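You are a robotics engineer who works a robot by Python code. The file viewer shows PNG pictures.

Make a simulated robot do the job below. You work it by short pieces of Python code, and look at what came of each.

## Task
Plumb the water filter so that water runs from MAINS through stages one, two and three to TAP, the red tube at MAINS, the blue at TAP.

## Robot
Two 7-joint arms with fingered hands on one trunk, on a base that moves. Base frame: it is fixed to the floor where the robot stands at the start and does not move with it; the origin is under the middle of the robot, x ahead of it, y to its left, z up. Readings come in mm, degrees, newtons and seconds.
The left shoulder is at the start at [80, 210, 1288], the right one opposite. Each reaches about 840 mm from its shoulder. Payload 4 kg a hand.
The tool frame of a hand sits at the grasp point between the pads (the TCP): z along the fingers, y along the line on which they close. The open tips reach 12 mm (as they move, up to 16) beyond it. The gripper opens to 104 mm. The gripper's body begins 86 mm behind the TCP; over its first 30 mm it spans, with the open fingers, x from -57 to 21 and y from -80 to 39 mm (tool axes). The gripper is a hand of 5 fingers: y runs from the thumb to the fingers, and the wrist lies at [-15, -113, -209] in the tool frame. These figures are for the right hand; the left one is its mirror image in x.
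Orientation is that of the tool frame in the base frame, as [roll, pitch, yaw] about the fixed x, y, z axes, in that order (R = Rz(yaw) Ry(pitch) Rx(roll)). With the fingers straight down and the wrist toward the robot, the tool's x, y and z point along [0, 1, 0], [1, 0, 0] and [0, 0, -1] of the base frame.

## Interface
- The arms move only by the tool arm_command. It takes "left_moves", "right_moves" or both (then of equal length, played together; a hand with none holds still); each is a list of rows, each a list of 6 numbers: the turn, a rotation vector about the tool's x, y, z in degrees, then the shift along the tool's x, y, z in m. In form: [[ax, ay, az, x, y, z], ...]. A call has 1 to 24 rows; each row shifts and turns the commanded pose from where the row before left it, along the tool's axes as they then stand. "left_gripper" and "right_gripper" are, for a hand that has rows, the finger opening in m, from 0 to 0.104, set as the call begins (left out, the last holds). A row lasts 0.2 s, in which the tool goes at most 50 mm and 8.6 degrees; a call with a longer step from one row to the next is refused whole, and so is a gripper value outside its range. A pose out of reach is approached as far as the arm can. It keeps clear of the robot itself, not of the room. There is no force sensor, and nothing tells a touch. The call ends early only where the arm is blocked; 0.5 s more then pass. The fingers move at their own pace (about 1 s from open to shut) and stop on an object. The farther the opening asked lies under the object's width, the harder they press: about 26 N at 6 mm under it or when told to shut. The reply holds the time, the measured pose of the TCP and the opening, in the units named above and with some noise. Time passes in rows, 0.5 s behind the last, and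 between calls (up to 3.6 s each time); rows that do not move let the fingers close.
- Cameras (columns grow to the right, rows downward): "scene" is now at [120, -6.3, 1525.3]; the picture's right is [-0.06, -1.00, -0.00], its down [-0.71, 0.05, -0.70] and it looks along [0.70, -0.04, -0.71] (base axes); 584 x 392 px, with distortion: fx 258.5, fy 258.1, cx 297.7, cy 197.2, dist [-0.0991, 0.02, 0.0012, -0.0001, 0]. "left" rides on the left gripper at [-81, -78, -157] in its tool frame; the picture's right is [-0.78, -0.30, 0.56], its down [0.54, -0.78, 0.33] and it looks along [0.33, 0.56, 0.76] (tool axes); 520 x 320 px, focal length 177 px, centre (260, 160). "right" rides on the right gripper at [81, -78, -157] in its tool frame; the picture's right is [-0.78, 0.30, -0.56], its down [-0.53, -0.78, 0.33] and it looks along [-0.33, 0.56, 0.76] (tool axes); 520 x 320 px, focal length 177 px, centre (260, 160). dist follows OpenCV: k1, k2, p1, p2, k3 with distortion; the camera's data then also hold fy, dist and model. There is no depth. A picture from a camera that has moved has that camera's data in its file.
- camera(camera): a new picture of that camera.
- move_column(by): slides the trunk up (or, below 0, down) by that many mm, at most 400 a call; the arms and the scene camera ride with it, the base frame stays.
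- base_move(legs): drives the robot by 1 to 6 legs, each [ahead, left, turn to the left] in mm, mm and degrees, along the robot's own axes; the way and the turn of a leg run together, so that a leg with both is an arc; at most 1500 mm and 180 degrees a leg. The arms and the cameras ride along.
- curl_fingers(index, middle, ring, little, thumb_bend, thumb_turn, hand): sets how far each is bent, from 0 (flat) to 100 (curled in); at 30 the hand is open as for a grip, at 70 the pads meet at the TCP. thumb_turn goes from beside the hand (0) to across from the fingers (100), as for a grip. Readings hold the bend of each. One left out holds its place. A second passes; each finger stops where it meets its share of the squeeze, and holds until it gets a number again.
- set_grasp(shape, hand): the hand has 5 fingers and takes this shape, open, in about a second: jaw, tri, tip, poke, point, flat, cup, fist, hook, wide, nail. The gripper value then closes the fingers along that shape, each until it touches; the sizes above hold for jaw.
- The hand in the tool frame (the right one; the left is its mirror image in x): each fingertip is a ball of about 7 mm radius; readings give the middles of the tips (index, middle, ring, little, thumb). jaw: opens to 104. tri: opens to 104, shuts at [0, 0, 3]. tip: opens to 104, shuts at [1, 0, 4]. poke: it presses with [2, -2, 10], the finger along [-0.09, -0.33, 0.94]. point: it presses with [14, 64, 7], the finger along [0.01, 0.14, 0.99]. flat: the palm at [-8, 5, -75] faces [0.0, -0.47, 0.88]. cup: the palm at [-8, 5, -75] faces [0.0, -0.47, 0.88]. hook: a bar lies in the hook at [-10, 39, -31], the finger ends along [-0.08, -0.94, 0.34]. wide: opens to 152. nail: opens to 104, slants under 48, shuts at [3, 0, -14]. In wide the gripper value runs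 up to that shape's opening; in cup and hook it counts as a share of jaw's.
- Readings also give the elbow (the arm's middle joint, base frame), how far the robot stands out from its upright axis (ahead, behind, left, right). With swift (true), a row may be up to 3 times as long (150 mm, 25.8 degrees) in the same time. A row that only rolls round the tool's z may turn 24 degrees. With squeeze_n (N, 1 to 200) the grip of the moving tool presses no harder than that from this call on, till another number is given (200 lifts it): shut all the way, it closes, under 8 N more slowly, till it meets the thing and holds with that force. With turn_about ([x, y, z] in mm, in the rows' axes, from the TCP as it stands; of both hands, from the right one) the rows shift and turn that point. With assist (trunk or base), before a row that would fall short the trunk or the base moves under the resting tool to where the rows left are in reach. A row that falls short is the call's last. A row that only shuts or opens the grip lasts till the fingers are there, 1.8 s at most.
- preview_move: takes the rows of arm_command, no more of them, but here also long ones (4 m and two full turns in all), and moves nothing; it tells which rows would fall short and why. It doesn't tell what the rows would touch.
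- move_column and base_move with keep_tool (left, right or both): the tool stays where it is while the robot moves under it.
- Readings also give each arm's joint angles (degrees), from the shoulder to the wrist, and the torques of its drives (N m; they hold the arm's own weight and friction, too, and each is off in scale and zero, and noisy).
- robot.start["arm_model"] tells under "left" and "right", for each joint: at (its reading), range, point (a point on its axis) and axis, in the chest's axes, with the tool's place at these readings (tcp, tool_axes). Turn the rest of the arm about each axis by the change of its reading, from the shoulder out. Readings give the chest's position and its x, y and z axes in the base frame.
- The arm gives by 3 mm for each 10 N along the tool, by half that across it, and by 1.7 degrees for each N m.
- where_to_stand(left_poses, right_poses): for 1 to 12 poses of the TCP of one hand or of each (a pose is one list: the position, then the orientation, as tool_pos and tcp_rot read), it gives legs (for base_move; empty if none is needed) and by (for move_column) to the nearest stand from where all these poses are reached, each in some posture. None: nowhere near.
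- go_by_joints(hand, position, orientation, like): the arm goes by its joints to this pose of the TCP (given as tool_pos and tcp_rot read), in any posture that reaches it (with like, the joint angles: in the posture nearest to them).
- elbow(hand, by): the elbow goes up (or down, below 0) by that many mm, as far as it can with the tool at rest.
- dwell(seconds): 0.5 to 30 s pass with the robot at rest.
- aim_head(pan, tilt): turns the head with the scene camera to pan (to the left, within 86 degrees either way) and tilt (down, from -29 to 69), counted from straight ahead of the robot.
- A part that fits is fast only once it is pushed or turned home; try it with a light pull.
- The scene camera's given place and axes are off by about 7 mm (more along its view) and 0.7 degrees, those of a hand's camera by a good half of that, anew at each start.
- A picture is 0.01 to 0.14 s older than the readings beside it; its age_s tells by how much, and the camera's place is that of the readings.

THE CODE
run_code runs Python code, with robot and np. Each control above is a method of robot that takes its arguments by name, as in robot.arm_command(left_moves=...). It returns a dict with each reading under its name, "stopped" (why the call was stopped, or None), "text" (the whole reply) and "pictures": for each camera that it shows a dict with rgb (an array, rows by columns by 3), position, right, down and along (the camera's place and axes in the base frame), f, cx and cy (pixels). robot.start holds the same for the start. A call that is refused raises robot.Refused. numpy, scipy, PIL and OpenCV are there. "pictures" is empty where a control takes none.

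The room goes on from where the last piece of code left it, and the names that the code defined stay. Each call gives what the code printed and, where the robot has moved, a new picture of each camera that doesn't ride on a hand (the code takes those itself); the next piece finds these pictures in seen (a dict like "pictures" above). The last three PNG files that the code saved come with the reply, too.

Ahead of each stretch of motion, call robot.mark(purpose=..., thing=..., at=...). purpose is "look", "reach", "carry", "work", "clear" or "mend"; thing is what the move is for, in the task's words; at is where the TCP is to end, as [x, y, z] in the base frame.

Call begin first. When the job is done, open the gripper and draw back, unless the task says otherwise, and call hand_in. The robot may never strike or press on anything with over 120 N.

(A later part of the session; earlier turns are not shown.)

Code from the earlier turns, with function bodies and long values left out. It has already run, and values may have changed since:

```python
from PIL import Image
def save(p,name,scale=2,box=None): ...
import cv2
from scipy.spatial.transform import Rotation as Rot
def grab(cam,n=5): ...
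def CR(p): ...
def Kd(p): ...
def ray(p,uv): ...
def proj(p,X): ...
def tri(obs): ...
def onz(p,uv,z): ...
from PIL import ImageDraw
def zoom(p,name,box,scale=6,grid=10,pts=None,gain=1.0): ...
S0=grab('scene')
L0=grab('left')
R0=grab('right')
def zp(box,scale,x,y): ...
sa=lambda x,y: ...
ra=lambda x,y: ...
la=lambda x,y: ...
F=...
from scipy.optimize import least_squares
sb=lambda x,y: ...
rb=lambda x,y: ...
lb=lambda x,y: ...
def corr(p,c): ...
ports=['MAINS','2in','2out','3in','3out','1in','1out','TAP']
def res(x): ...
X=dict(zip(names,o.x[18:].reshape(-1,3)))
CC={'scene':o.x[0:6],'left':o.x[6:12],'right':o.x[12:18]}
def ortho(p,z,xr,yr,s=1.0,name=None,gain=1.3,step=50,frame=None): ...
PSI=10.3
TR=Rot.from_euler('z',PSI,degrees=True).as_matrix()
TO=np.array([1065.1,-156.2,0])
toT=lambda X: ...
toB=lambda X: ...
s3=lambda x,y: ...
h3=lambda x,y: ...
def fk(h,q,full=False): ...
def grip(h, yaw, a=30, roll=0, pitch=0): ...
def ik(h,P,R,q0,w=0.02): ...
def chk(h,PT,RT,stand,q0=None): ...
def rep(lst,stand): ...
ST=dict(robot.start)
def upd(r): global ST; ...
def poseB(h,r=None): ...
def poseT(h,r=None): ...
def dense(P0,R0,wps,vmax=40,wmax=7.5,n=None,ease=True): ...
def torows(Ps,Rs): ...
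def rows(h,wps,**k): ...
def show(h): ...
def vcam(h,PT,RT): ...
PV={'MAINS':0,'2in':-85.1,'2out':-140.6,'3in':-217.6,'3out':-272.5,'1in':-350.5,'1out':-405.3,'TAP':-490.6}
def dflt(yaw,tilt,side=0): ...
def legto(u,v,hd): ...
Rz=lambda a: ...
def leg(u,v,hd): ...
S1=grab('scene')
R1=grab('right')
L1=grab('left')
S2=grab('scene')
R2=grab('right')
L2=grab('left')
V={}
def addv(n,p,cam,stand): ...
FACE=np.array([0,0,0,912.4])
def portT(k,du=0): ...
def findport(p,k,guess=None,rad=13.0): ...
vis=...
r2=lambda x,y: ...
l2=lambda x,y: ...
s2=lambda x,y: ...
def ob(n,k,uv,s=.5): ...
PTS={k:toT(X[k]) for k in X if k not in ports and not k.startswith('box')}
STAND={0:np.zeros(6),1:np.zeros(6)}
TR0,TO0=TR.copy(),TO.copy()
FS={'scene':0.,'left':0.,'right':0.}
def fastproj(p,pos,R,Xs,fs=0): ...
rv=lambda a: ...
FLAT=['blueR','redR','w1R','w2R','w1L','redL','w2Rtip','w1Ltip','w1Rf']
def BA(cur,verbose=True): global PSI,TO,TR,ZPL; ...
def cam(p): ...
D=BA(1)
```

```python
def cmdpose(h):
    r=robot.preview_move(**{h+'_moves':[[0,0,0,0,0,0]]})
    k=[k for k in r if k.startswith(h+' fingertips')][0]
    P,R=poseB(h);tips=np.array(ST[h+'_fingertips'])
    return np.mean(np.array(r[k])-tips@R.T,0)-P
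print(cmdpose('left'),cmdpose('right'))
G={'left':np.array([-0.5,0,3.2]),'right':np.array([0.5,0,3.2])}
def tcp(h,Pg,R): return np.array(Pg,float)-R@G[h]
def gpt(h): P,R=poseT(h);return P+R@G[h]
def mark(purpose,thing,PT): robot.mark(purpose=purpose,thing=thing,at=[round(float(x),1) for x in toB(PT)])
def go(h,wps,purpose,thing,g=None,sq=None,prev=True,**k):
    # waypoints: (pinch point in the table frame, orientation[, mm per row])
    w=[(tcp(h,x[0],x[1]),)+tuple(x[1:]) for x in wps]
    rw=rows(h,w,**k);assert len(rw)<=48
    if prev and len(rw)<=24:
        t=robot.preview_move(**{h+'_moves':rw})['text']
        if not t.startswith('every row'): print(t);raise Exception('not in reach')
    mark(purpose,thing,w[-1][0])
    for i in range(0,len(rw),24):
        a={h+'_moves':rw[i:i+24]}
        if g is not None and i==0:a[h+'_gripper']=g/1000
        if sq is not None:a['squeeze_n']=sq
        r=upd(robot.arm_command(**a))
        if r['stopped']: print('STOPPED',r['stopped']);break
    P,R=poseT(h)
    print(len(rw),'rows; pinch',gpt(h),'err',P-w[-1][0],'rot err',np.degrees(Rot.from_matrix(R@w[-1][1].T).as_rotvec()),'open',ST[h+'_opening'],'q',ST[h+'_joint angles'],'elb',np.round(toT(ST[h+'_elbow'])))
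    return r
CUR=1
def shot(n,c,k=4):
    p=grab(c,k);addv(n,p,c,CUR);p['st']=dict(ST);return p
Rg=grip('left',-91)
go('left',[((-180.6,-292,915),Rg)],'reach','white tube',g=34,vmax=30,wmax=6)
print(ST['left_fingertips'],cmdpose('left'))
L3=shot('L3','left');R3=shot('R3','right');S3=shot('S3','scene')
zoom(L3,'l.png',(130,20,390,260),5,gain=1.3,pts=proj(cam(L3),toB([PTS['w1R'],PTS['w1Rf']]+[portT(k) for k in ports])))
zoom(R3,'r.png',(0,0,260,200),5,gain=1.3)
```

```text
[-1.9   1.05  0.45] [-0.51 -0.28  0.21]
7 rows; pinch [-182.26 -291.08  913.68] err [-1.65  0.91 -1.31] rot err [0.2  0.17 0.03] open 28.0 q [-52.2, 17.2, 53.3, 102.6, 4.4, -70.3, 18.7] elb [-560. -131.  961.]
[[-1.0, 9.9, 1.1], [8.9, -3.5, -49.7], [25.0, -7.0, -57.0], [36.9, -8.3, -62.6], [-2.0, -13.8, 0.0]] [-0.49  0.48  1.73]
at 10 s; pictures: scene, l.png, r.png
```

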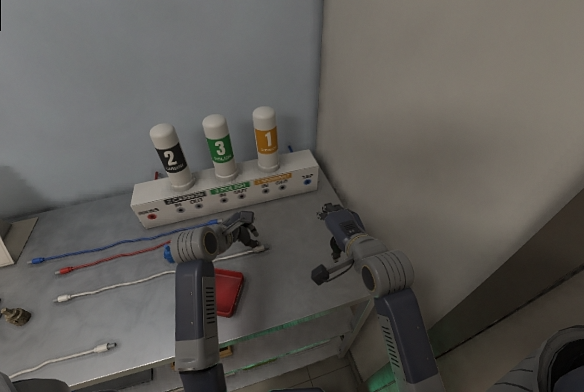

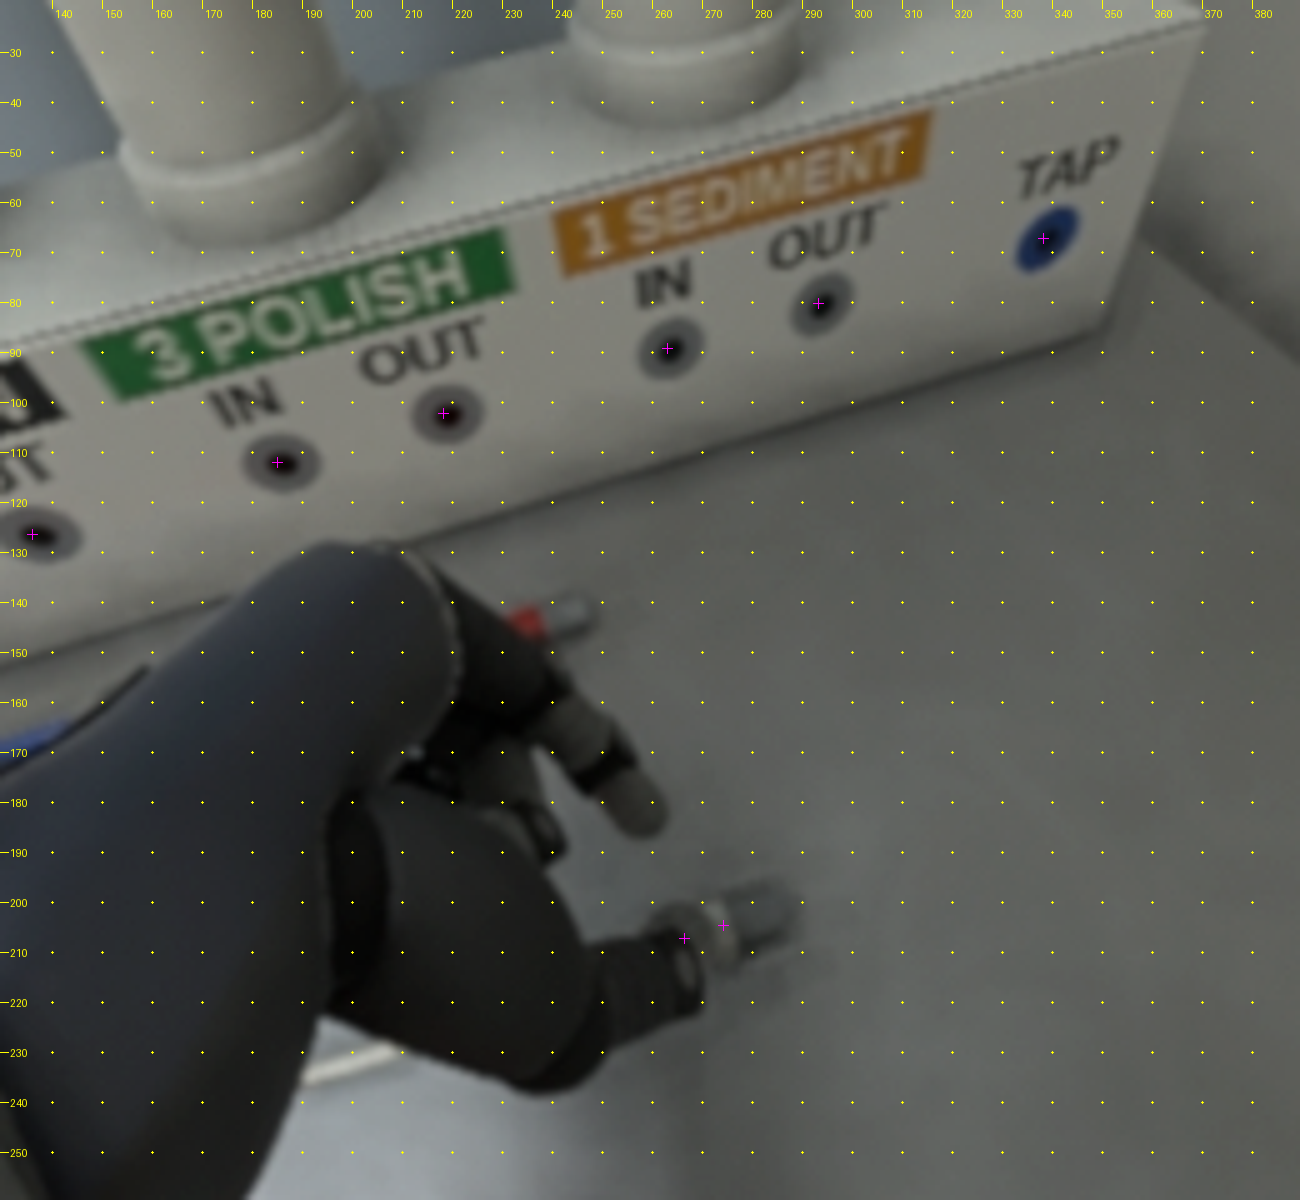

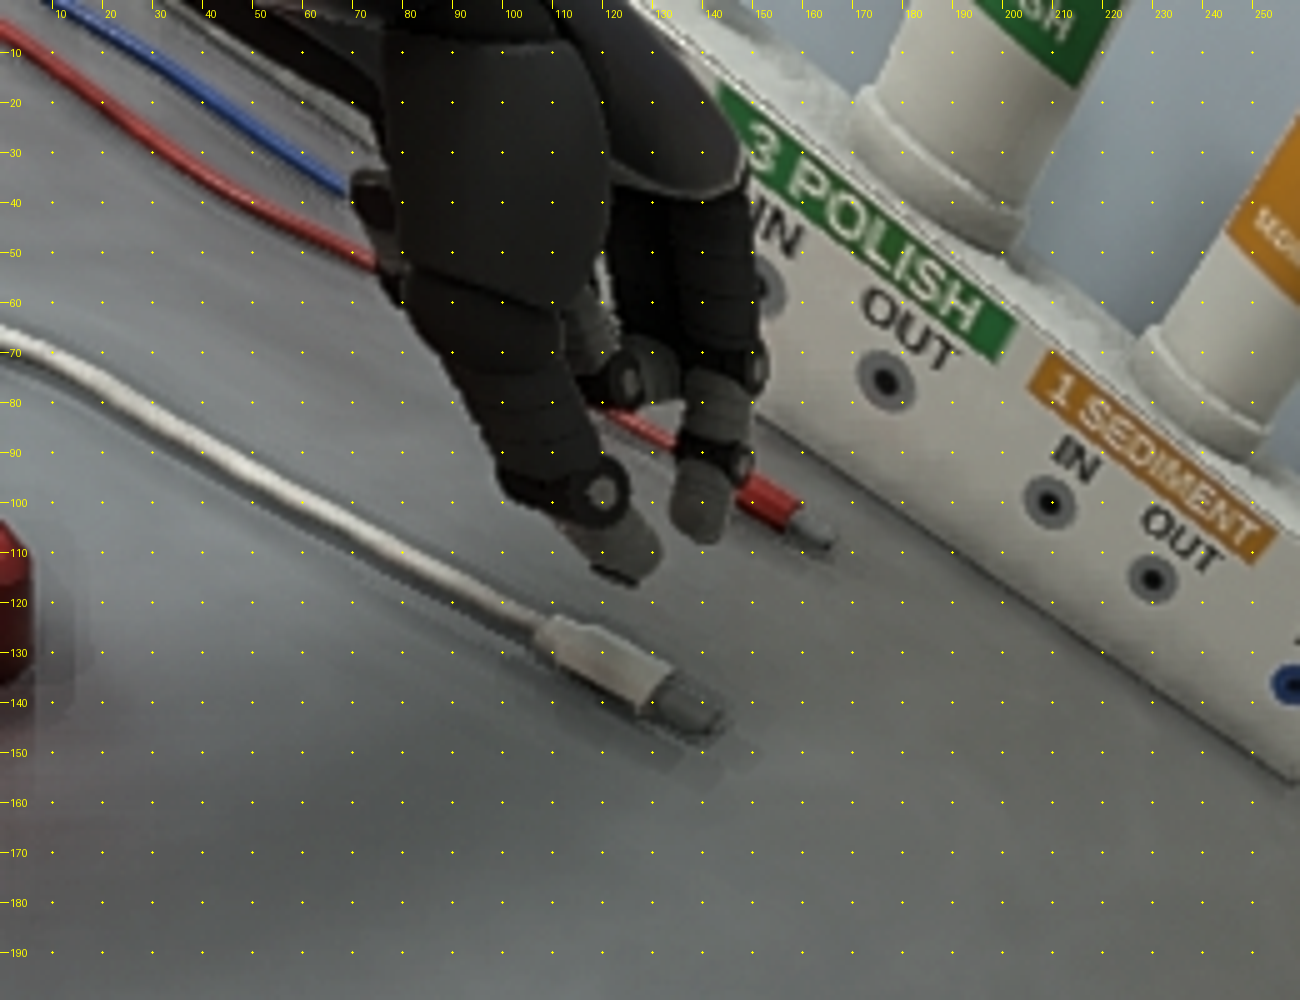

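```python
def tipsnow(h):
    r=robot.preview_move(**{h+'_moves':[[0,0,0,0,0,0]]})
    k=[k for k in r if k.startswith(h+' fingertips')][0]
    P,R=poseB(h);return (np.array(r[k])-P)@R
print(tipsnow('left'),ST['left_bend'])
def addports(n,ks,thr=.35,s=.15):
    for k in ks:
        r=findport(V[n],k)
        if r is None: continue
        ok=r[1]<thr
        print(n,k,r[0],r[0]-proj(cam(V[n]),toB(portT(k))),round(r[1],2),'' if ok else 'skip')
        if ok: V[n]['obs'][k]=(r[0],s)
addports('L3',ports[2:]);addports('S3',ports)
D=BA(1)
Lx=grab('left');Lx['cam']='left';Rx=grab('right');Rx['cam']='right'
def tipsB(h): P,R=poseB(h);return np.array(ST[h+'_fingertips'])@R.T+P
zoom(Lx,'l.png',(215,150,305,240),12,gain=2,pts=proj(cam(L3),tipsB('left')))
zoom(Rx,'r.png',(85,60,175,150),12,gain=2,pts=proj(cam(R3),tipsB('left')))
```

```text
[[ -1.84   9.85  -1.05]
 [  8.24  -4.75 -51.72]
 [ 24.51  -6.81 -58.72]
 [ 36.71  -8.56 -64.55]
 [ -1.72 -14.48  -1.04]] [70.0, 94.0, 96.0, 97.0, 60.0, 100.0]
L3 2out [137.2  126.56] [1.18 0.15] 0.2 
L3 3in [186.04 112.23] [0.99 0.2 ] 0.2 
L3 3out [219.14 102.55] [0.88 0.26] 0.2 
L3 1in [263.79  89.48] [0.8  0.31] 0.18 
L3 1out [294.04  80.61] [0.76 0.33] 0.17 
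L3 TAP [338.94  67.31] [0.77 0.2 ] 0.21 
S3 MAINS [151.61 216.26] [ 0.15 -0.02] 0.29 
S3 2in [180.33 209.78] [0.15 0.01] 0.2 
S3 2out [198.49 205.69] [0.16 0.02] 0.17 
S3 3in [223.72 199.98] [ 0.11 -0.02] 0.18 
S3 3out [241.29 196.05] [ 0.09 -0.04] 0.19 
S3 1in [265.41 190.73] [0.05 0.01] 0.2 
S3 1out [282.01 187.09] [0.03 0.04] 0.17 
S3 TAP [306.96 181.57] [0.03 0.01] 0.25 
cost 17.2 n 306
scene [-0.17 -0.37 -0.07  3.03  2.22 -7.69] +- [0.19 0.15 0.14 2.23 2.9  3.81] -0.0005
left [-0.25  0.05  0.22  0.04 -3.24  0.4 ] +- [0.15 0.14 0.14 1.69 1.47 1.99] -0.0004
right [ 0.01  0.41 -0.02 -0.17 -0.75 -2.23] +- [0.17 0.11 0.11 1.49 1.31 2.31] -0.0018
stand [-0.    0.    0.34  5.8  -2.67 -0.02] +- [0.04 0.04 0.18 2.64 3.31 0.3 ]
ports [   0.    -86.96 -142.62 -221.4  -277.32 -356.09 -411.84 -498.38] z 909.94 +- 1.92 plug z 868.73
at 10 s; pictures: scene, l.png, r.png
```

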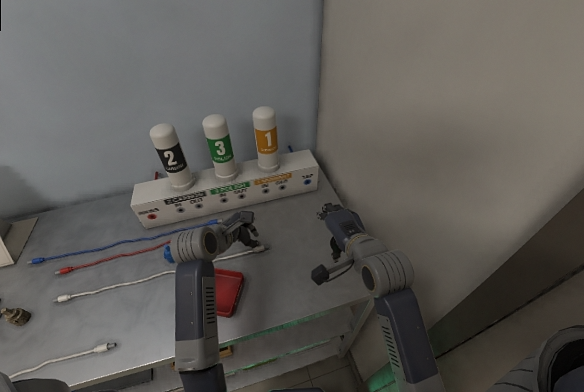

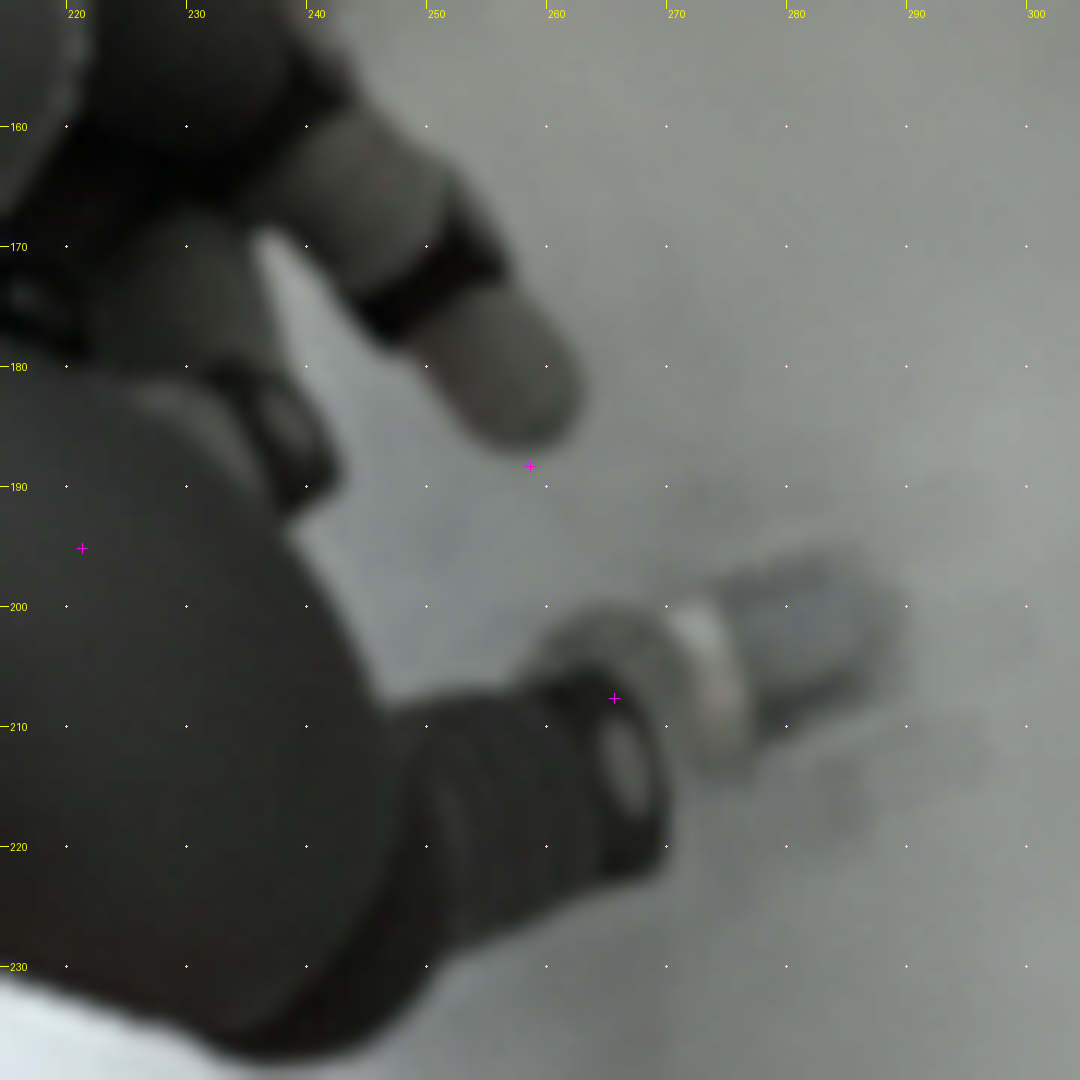

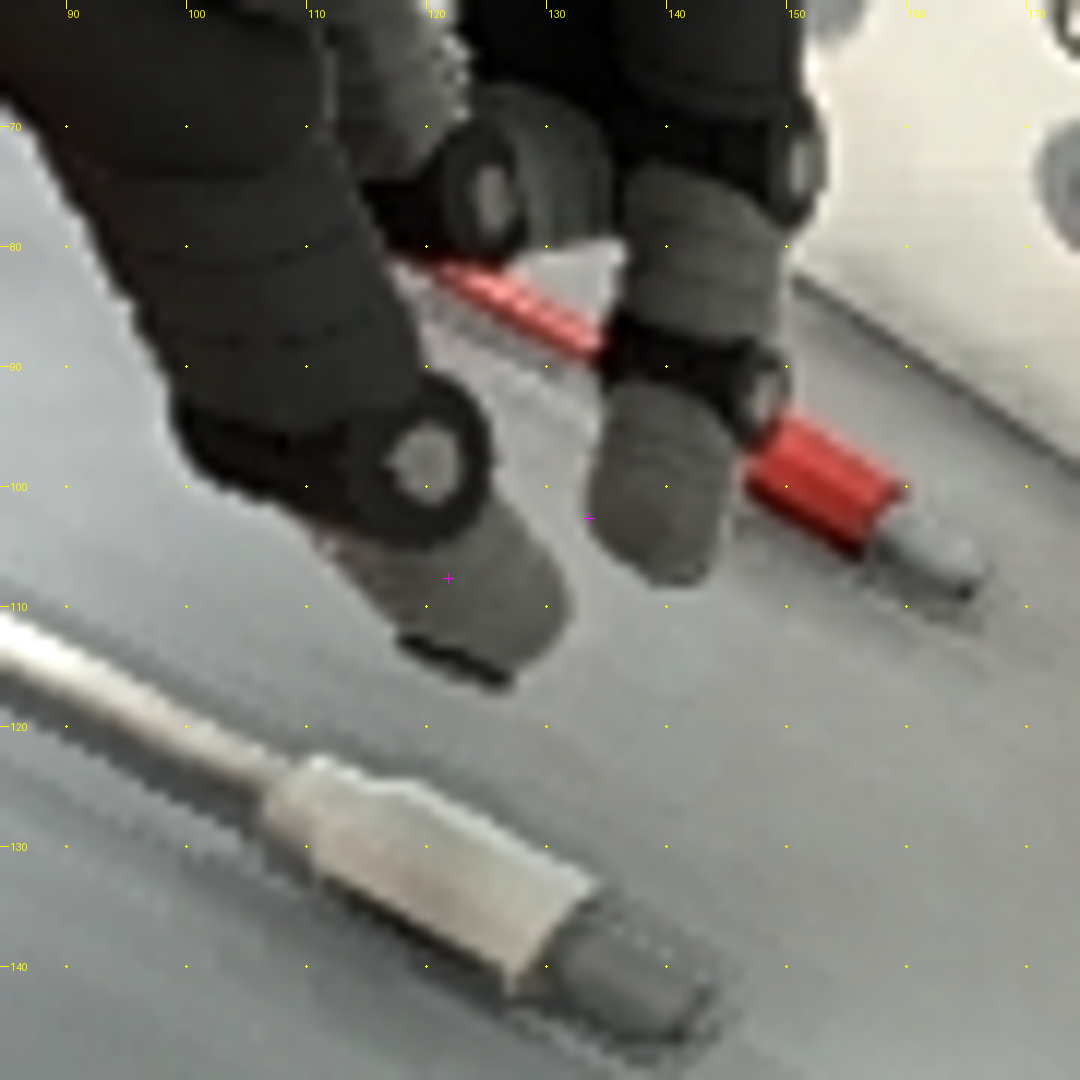

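```python
r=upd(robot.dwell(seconds=0.5));print(ST['left_opening'],ST['left_bend'],ST['left_fingertips'],ST['left_tool_pos'],ST['left_tcp_rot'],L3['st']['left_tool_pos'],L3['st']['left_tcp_rot'])
Lx=grab('left');Lx['cam']='left';Rx=grab('right');Rx['cam']='right'
P,R=poseB('left')
for a,b in(((522,395),(660,515)),((608,668),(492,605))):
    Xx,e=tri([(cam(Lx),zp((215,150),12,*a)),(cam(Rx),zp((85,60),12,*b))]);print(R.T@(Xx-P),e)
zoom(Lx,'l.png',(215,150,305,240),12,gain=2,pts=proj(cam(Lx),tipsB('left')))
zoom(Rx,'r.png',(85,60,175,150),12,gain=2,pts=proj(cam(Rx),tipsB('left')))
```

```text
35.4 [57.0, 93.0, 95.0, 96.0, 56.0, 100.0] [[0.6, 24.1, 4.2], [9.0, -3.9, -47.1], [25.5, -7.1, -54.4], [37.0, -9.1, -62.5], [0.5, -25.0, 3.0]] [944.1, -476.5, 916.6] [-179.8, 29.9, 99.8] [944.1, -476.6, 916.2] [-179.8, 29.8, 99.8]
[-2.22 17.48  2.89] [array([ 0.5, -0.7]), array([-0.9, -0.1])]
[-0.69 -9.55  4.52] [array([ 0.6, -0.9]), array([-1.1, -0.2])]
at 11 s; pictures: scene, l.png, r.png
```

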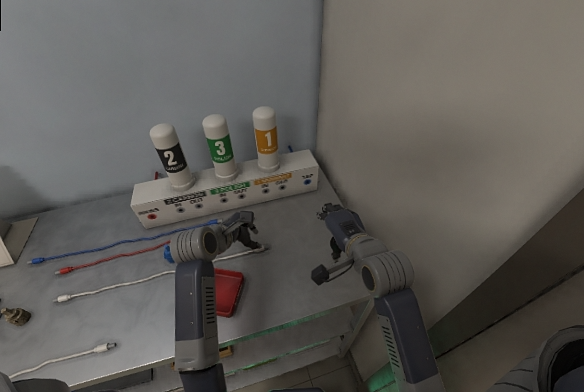

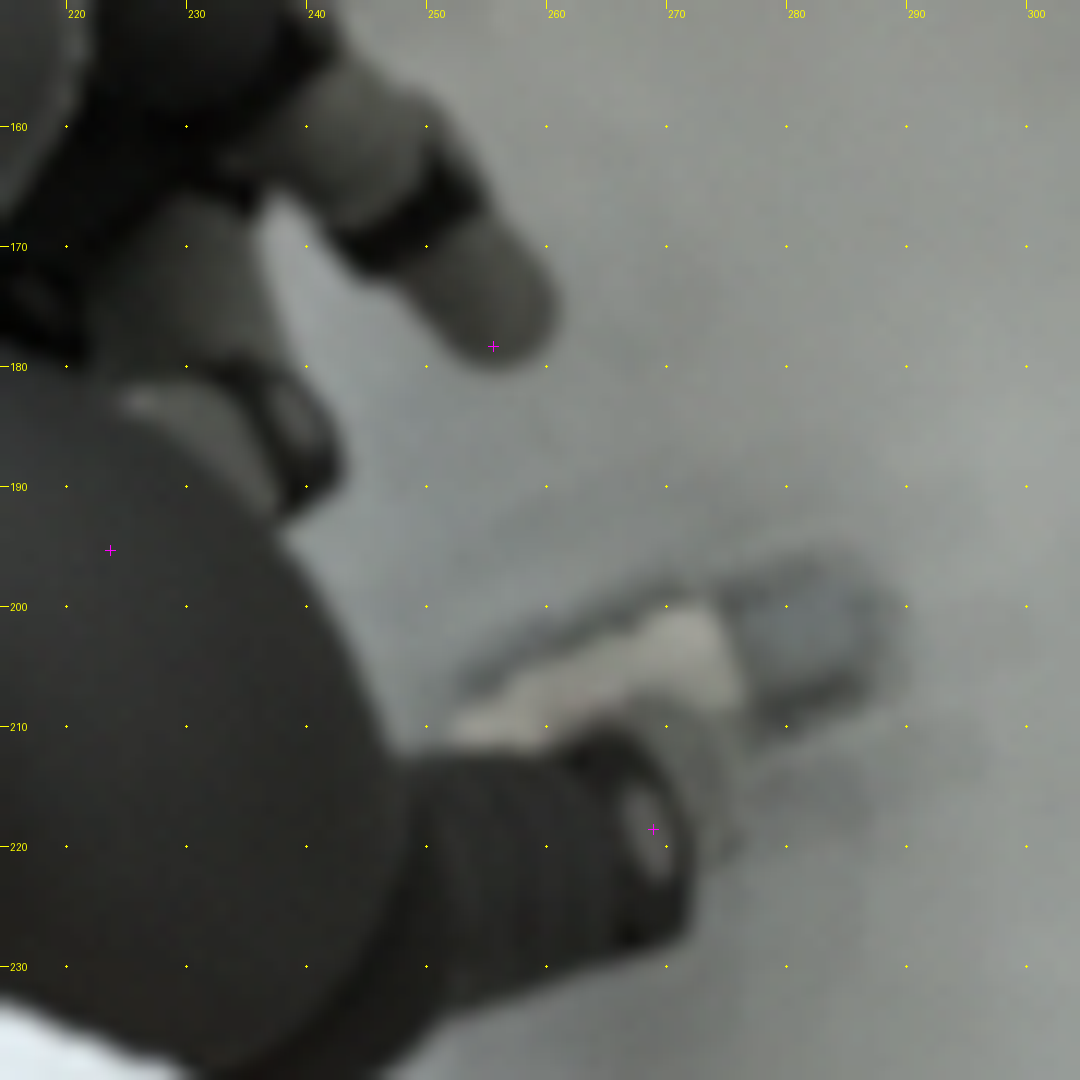

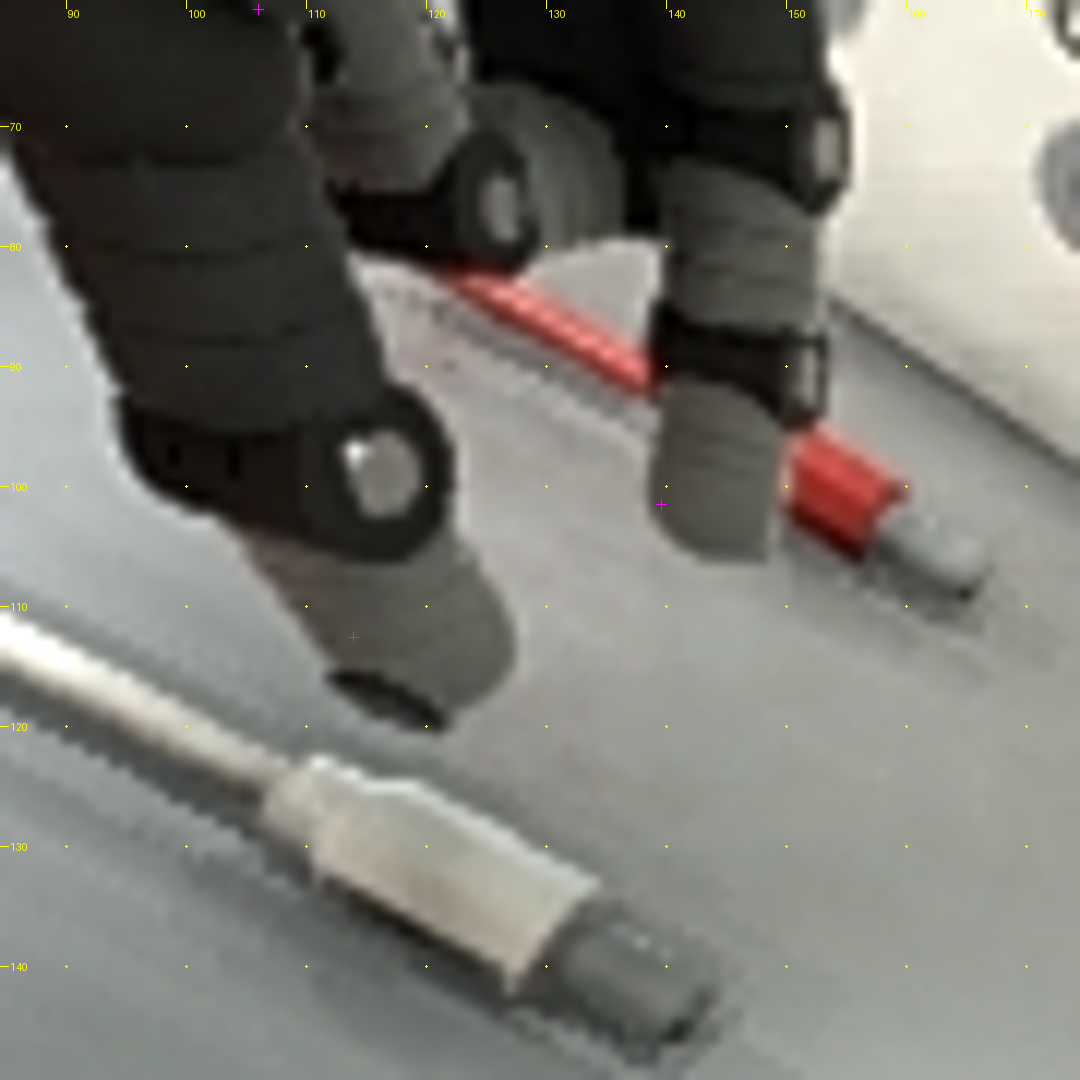

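```python
S4=shot('S4','scene');L4=shot('L4','left');R4=shot('R4','right')
def circ(p,Xs,r=7):
    c=cam(p);out=[]
    for X_ in np.atleast_2d(Xs):
        d=X_-c['position'];d/=np.linalg.norm(d);a=np.cross(d,[0,0,1]);a/=np.linalg.norm(a);b=np.cross(d,a)
        out+=[X_+r*(a*np.cos(t)+b*np.sin(t)) for t in np.linspace(0,2*np.pi,16,endpoint=False)]+[X_]
    return proj(c,np.array(out))
def multi(items,name,cols=2):
    ims=[]
    for p,ctr,half,pts,gain in items:
        b=(int(ctr[0]-half),int(ctr[1]-half),int(ctr[0]-half)+2*half,int(ctr[1]-half)+2*half)
        zoom(p,'/tmp/z.png',b,600/(2*half),gain=gain,pts=pts);ims.append(Image.open('/tmp/z.png').copy());print(b[:2],600/(2*half))
    W=Image.new('RGB',(600*cols,600*((len(ims)+cols-1)//cols)))
    for i,m in enumerate(ims): W.paste(m,(600*(i%cols),600*(i//cols)))
    W.save(name)
tr,tl=tipsB('right'),tipsB('left')
multi([(R4,proj(cam(R4),tr[0]),15,circ(R4,tr[[0]]),2),(R4,proj(cam(R4),tr[4]),15,circ(R4,tr[[4]]),2),(L4,proj(cam(L4),tl[0]),15,circ(L4,tl[[0]]),2),(L4,proj(cam(L4),tl[4]),15,circ(L4,tl[[4]]),2)],'a.png')
multi([(S4,proj(cam(S4),tr[0]),15,circ(S4,tr[[0,1]]),2),(S4,proj(cam(S4),tr[4]),15,circ(S4,tr[[4]]),2),(S4,proj(cam(S4),tl[4]),15,circ(S4,tl[[0,4]]),2),(R4,proj(cam(R4),(tl[0]+tl[4])/2),25,circ(R4,tl[[0,4]]),2)],'r.png')
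```

```text
(250, 135) 20.0
(220, 234) 20.0
(240, 163) 20.0
(253, 203) 20.0
(303, 200) 20.0
(319, 244) 20.0
(243, 232) 20.0
(102, 81) 12.0
at 11 s; pictures: a.png, z.png, r.png
```

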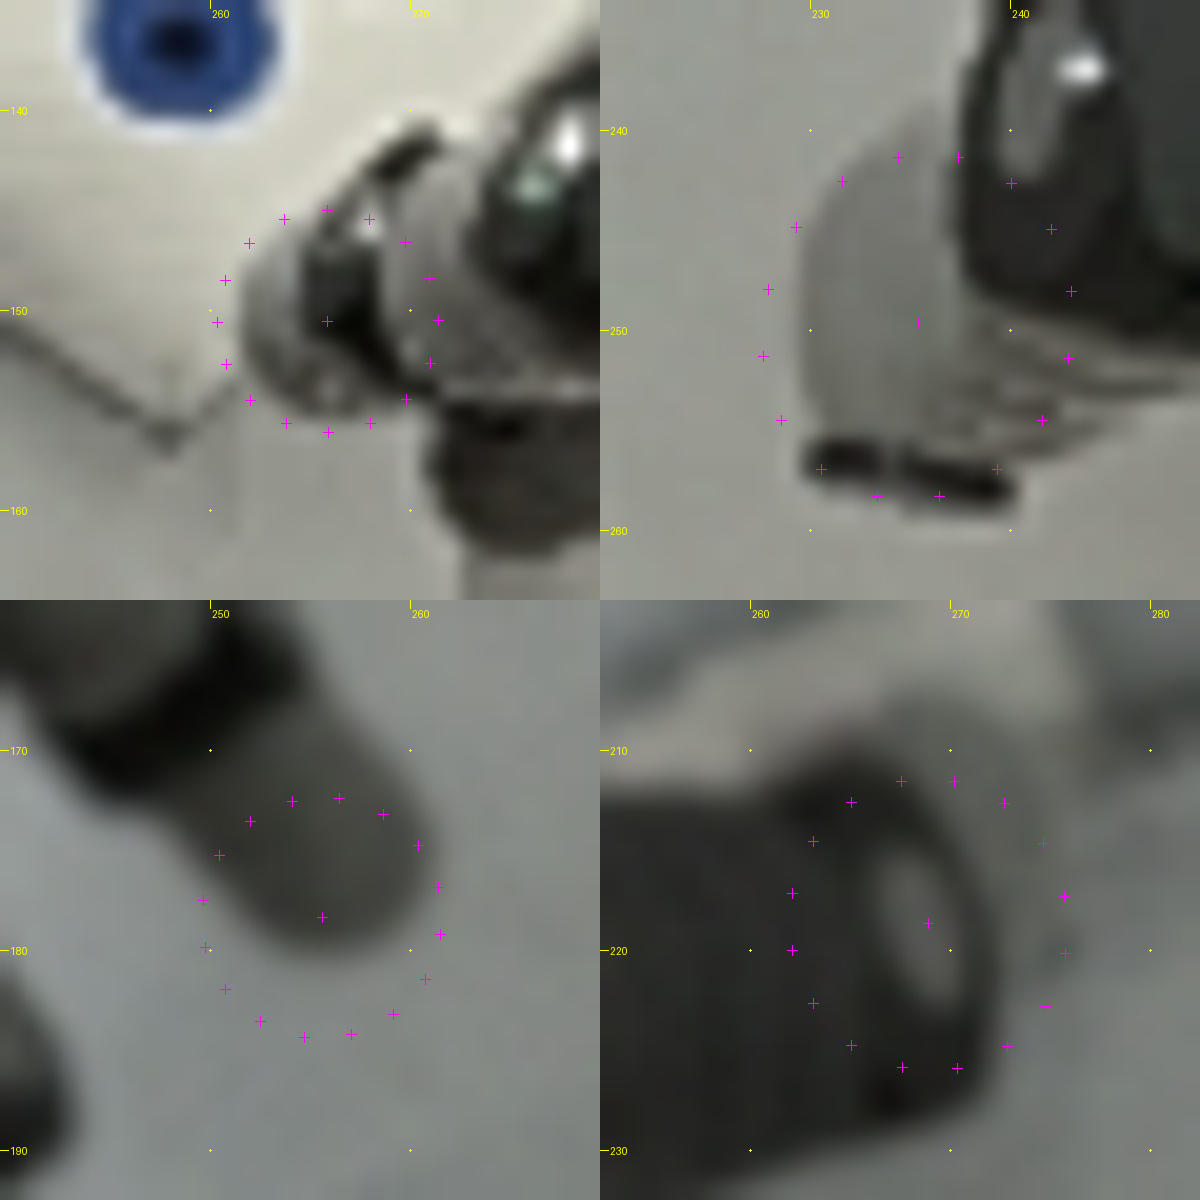

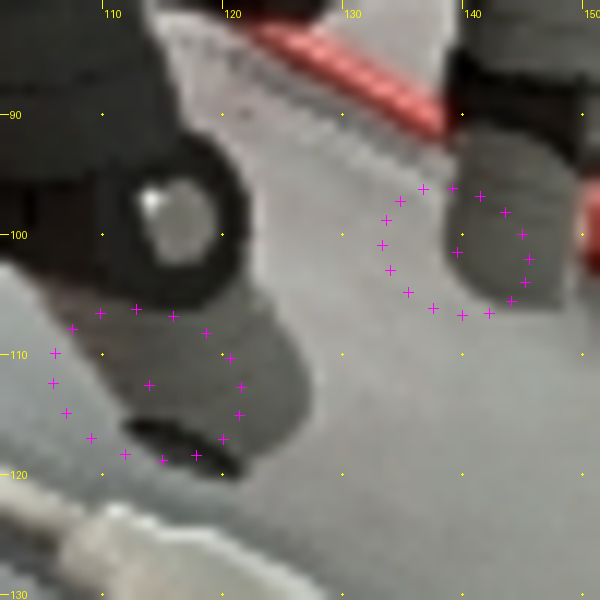

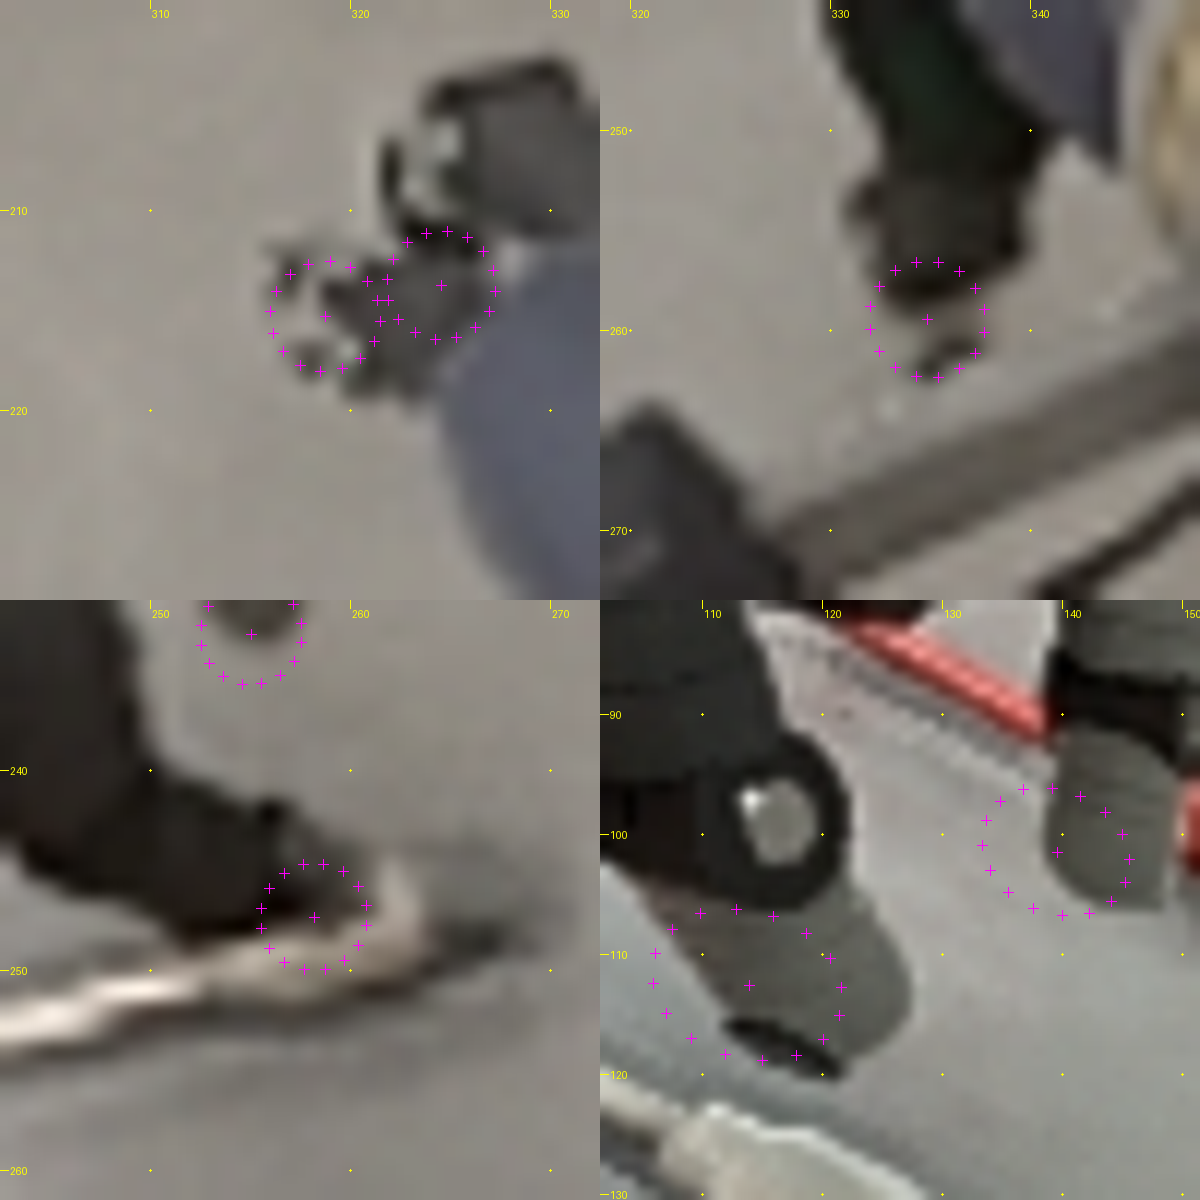

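```python
from scipy.ndimage import gaussian_filter
PL=dict(w=13.,h=13.,L=24.,r=4.6,Ls=15.,rr=4.8,Lr=7.)
def plugparts(Pf,Rp,PL_=None):
    # Pf: centre of the body's front face (table frame), Rp: columns = plug axis, side, up
    d=PL_ or PL;t=np.linspace(0,2*np.pi,24,endpoint=False)
    box=np.array([[x,y*d['w']/2,z*d['h']/2] for x in(0,-d['L']) for y,z in((-1,-1),(1,-1),(1,1),(-1,1))])
    cyl=lambda a,b,r:np.array([[x,r*np.cos(u),r*np.sin(u)] for x in(a,b) for u in t])
    return [toB(q@Rp.T+Pf) for q in(box,cyl(0,d['Ls'],d['r']),cyl(-d['L'],-d['L']-d['Lr'],d['rr']))]
def wire(p,Pf,Rp,half=25,size=600,gain=1.6,ctr=None,extra=None,draw=True):
    c=cam(p);parts=[proj(c,q) for q in plugparts(Pf,Rp)]
    ctr=proj(c,toB(Pf)) if ctr is None else ctr
    b=(int(ctr[0]-half),int(ctr[1]-half));s=size/(2*half)
    a=np.clip(p['rgb'].astype(float)*gain,0,255).astype(np.uint8)
    im=Image.fromarray(a).crop(b+(b[0]+2*half,b[1]+2*half)).resize((size,size),Image.BICUBIC);d=ImageDraw.Draw(im)
    f=lambda q:tuple((np.array(q)+.5-b)*s)
    d.text((3,3),'%s %.2f'%(b,s),fill=(255,255,0))
    if draw:
        B=parts[0]
        for i,j in[(0,1),(1,2),(2,3),(3,0),(4,5),(5,6),(6,7),(7,4),(0,4),(1,5),(2,6),(3,7)]: d.line([f(B[i]),f(B[j])],fill=(0,255,0))
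        for q in parts[1:]:
            H=cv2.convexHull(q.astype(np.float32))[:,0];d.line([f(x) for x in list(H)+[H[0]]],fill=(255,0,255))
        if extra is not None:
            for e in extra:
                q=proj(c,toB(e));d.line([f(x) for x in q],fill=(0,255,255))
    return im
def sheet(ims,name,cols=2):
    s=ims[0].width;W=Image.new('RGB',(s*cols,s*((len(ims)+cols-1)//cols)))
    for i,m in enumerate(ims): W.paste(m,(s*(i%cols),s*(i//cols)))
    W.save(name)
print(PTS['w1R'],PTS['w1Rf'])
Pf=np.array([-181.5,-306.3,868.2]);Rp=Rz(-91)
sheet([wire(L4,Pf,Rp,gain=2),wire(R2,Pf,Rp,half=28),wire(L2,Pf,Rp,half=20),wire(R1,Pf,Rp),wire(S2,Pf,Rp,half=14),wire(L1,Pf,Rp,half=18)],'a.png',3)
```

```text
[-180.99 -294.61  868.75] [-181.21 -305.27  868.81]
at 11 s; pictures: a.png
```

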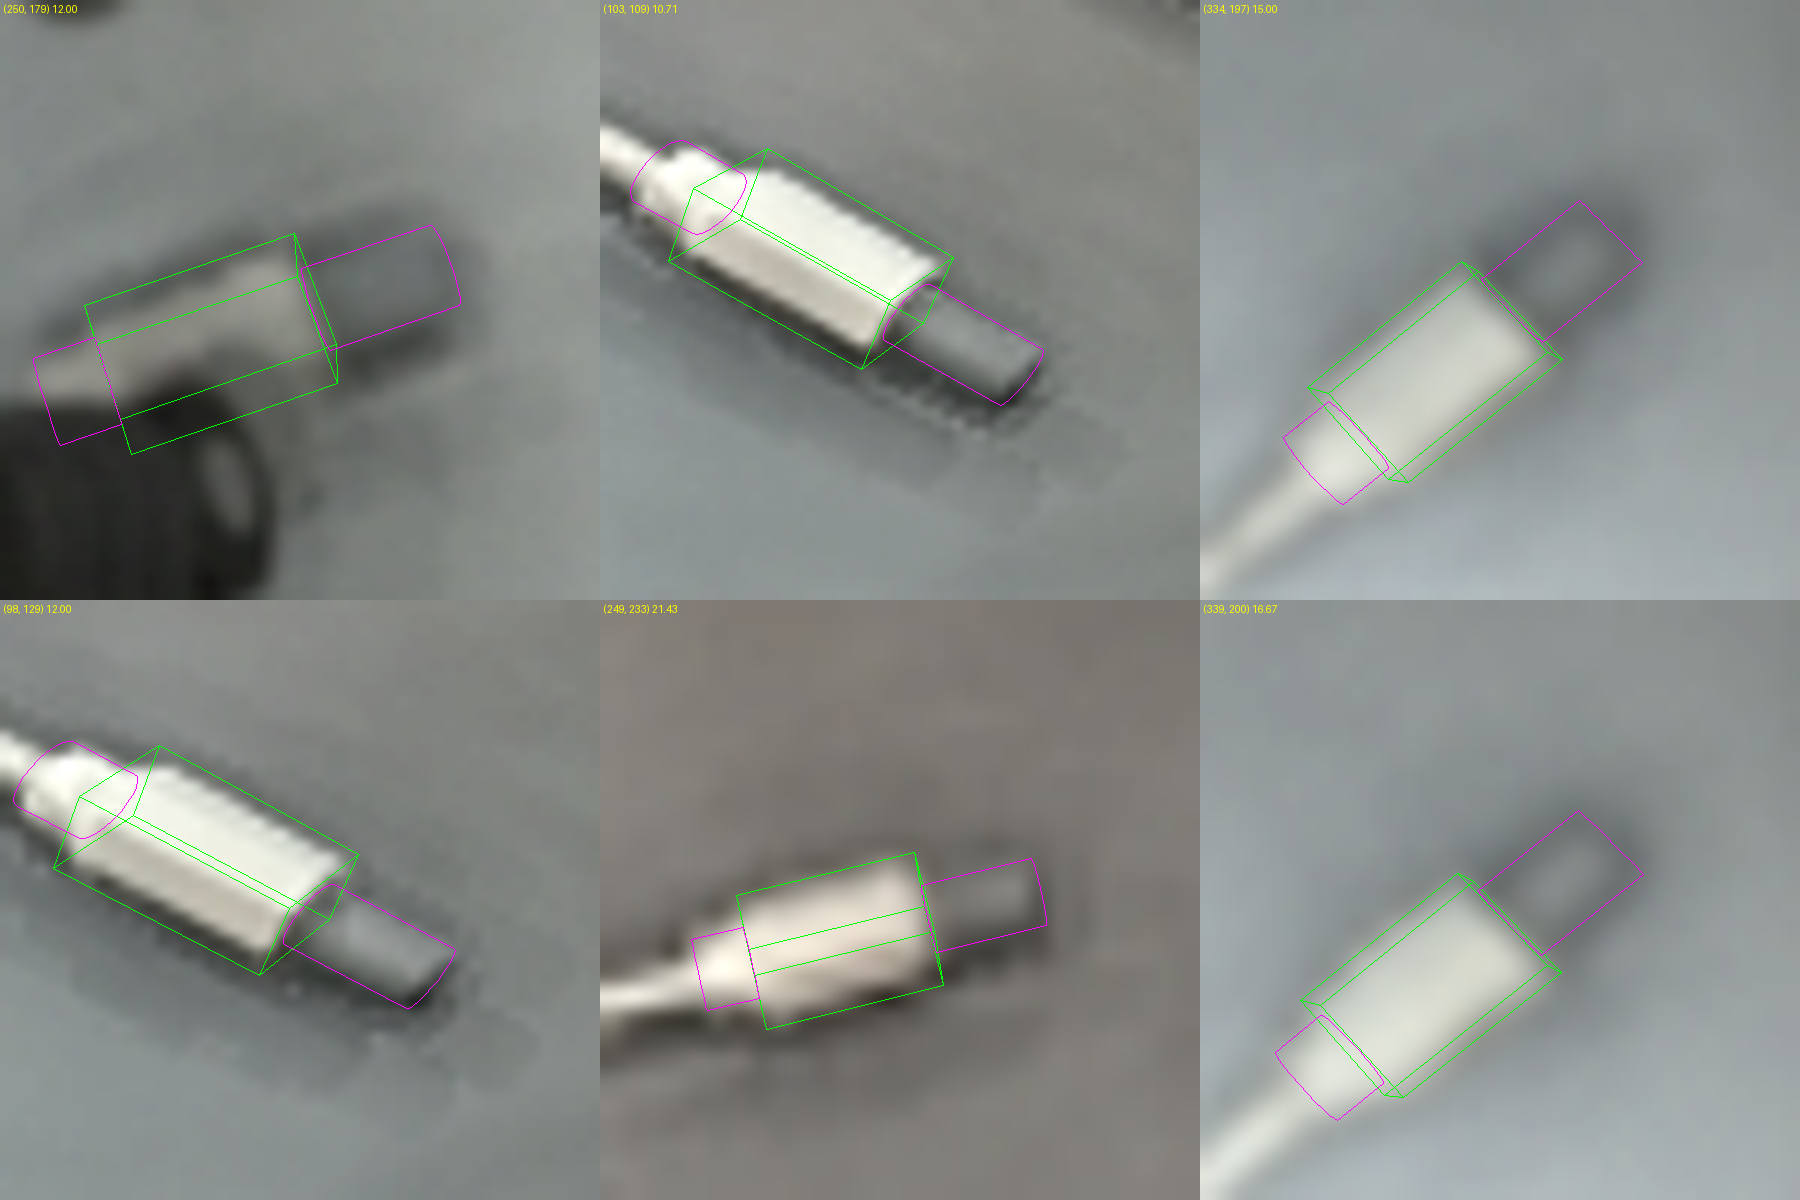

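```python
G['left']=np.array([0,3.0,3.5])
Rg=grip('left',-91)
go('left',[((-181.3,-293.3,869.6),Rg)],'reach','white tube',vmax=14)
print(ST['left_fingertips'],cmdpose('left'))
L5=shot('L5','left');R5=shot('R5','right')
sheet([wire(L5,Pf,Rp,gain=2.5,half=30),wire(R5,Pf,Rp,half=35,gain=2),wire(L5,Pf,Rp,gain=2.5,half=30,draw=False),wire(R5,Pf,Rp,half=35,gain=2,draw=False)],'a.png')
```

```text
4 rows; pinch [-181.05 -293.17  871.4 ] err [0.23 0.13 1.78] rot err [-0.01 -0.35  0.16] open 35.6 q [-54.3, 11.8, 53.2, 97.6, 7.4, -61.0, 20.5] elb [-575. -106.  955.]
[[0.6, 24.1, 4.2], [9.0, -3.9, -47.1], [25.5, -7.1, -54.4], [37.0, -9.1, -62.5], [0.5, -25.0, 3.0]] [-0.13 -0.31 -0.27]
at 13 s; pictures: scene, a.png
```

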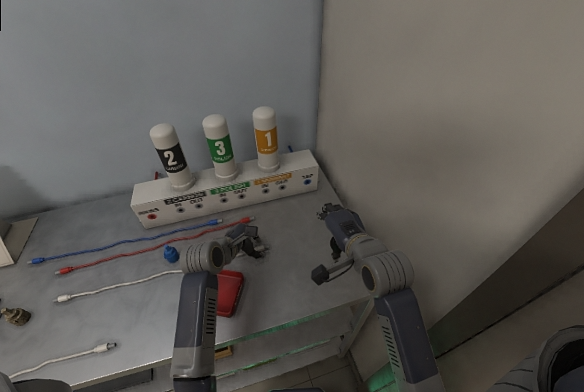

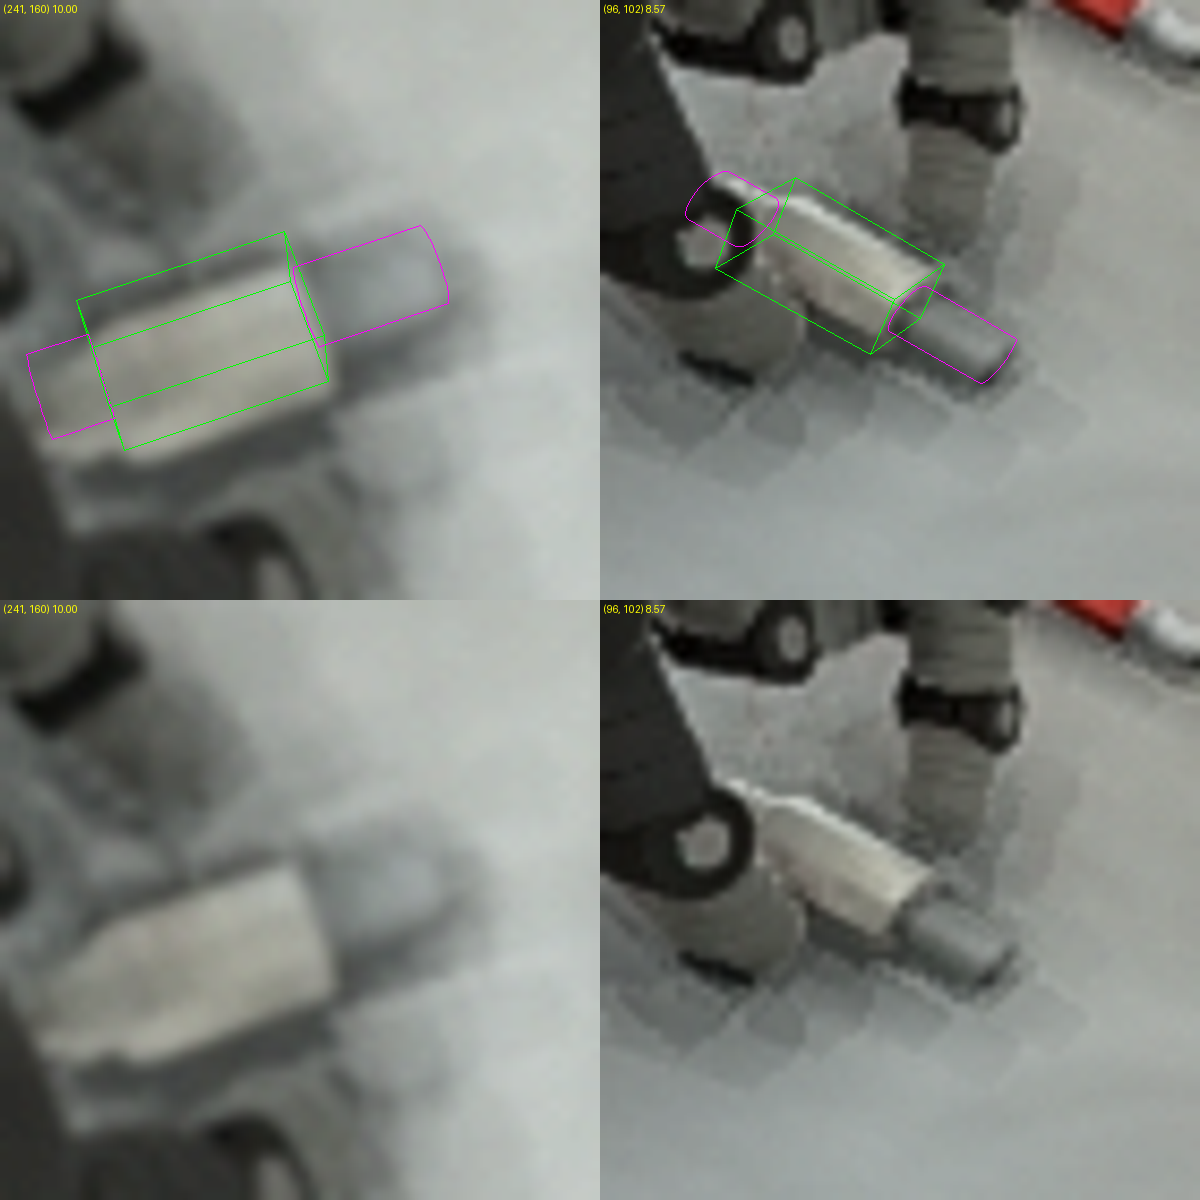

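```python
def rel(h,ds,purpose,thing,g=None,sq=None):
    # small shifts in the table frame, one row each, relative to the commanded pose
    P,R=poseT(h);rw=[[0.,0.,0.]+[float(x) for x in R.T@np.array(d,float)/1000] for d in ds]
    mark(purpose,thing,P+np.sum(ds,0));a={h+'_moves':rw}
    if g is not None:a[h+'_gripper']=g/1000
    if sq is not None:a['squeeze_n']=sq
    r=upd(robot.arm_command(**a));P2,R2_=poseT(h)
    print('pinch',gpt(h),'moved',P2-P,'turn',np.degrees(Rot.from_matrix(R2_@R.T).as_rotvec()),'open',ST[h+'_opening'],'stopped',r['stopped'],'tq',ST[h+'_joint torques'])
    return r
rel('left',[(0,0,-2.3),(0,0,0),(0,0,0),(0,0,0)],'reach','white tube',g=0)
print(ST['left_fingertips'],ST['left_bend'],cmdpose('left'))
L6=shot('L6','left');R6=shot('R6','right')
sheet([wire(L6,Pf,Rp,gain=2.5,half=30),wire(R6,Pf,Rp,half=35,gain=2),wire(L6,Pf,Rp,gain=2.5,half=30,draw=False),wire(R6,Pf,Rp,half=35,gain=2,draw=False)],'a.png')
```

```text
pinch [-180.92 -293.51  870.3 ] moved [ 0.14 -0.33 -1.1 ] turn [-0.1   0.17 -0.1 ] open 9.9 stopped None tq [0.6, 6.51, -0.89, 7.06, 0.0, 0.35, -0.2]
[[-0.5, 11.4, 4.3], [9.0, -3.9, -47.1], [25.5, -7.1, -54.4], [37.0, -9.1, -62.5], [-1.1, -15.9, 2.8]] [65.0, 93.0, 95.0, 96.0, 65.0, 100.0] [-0.4  -0.1  -1.42]
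at 14 s; pictures: scene, a.png
```

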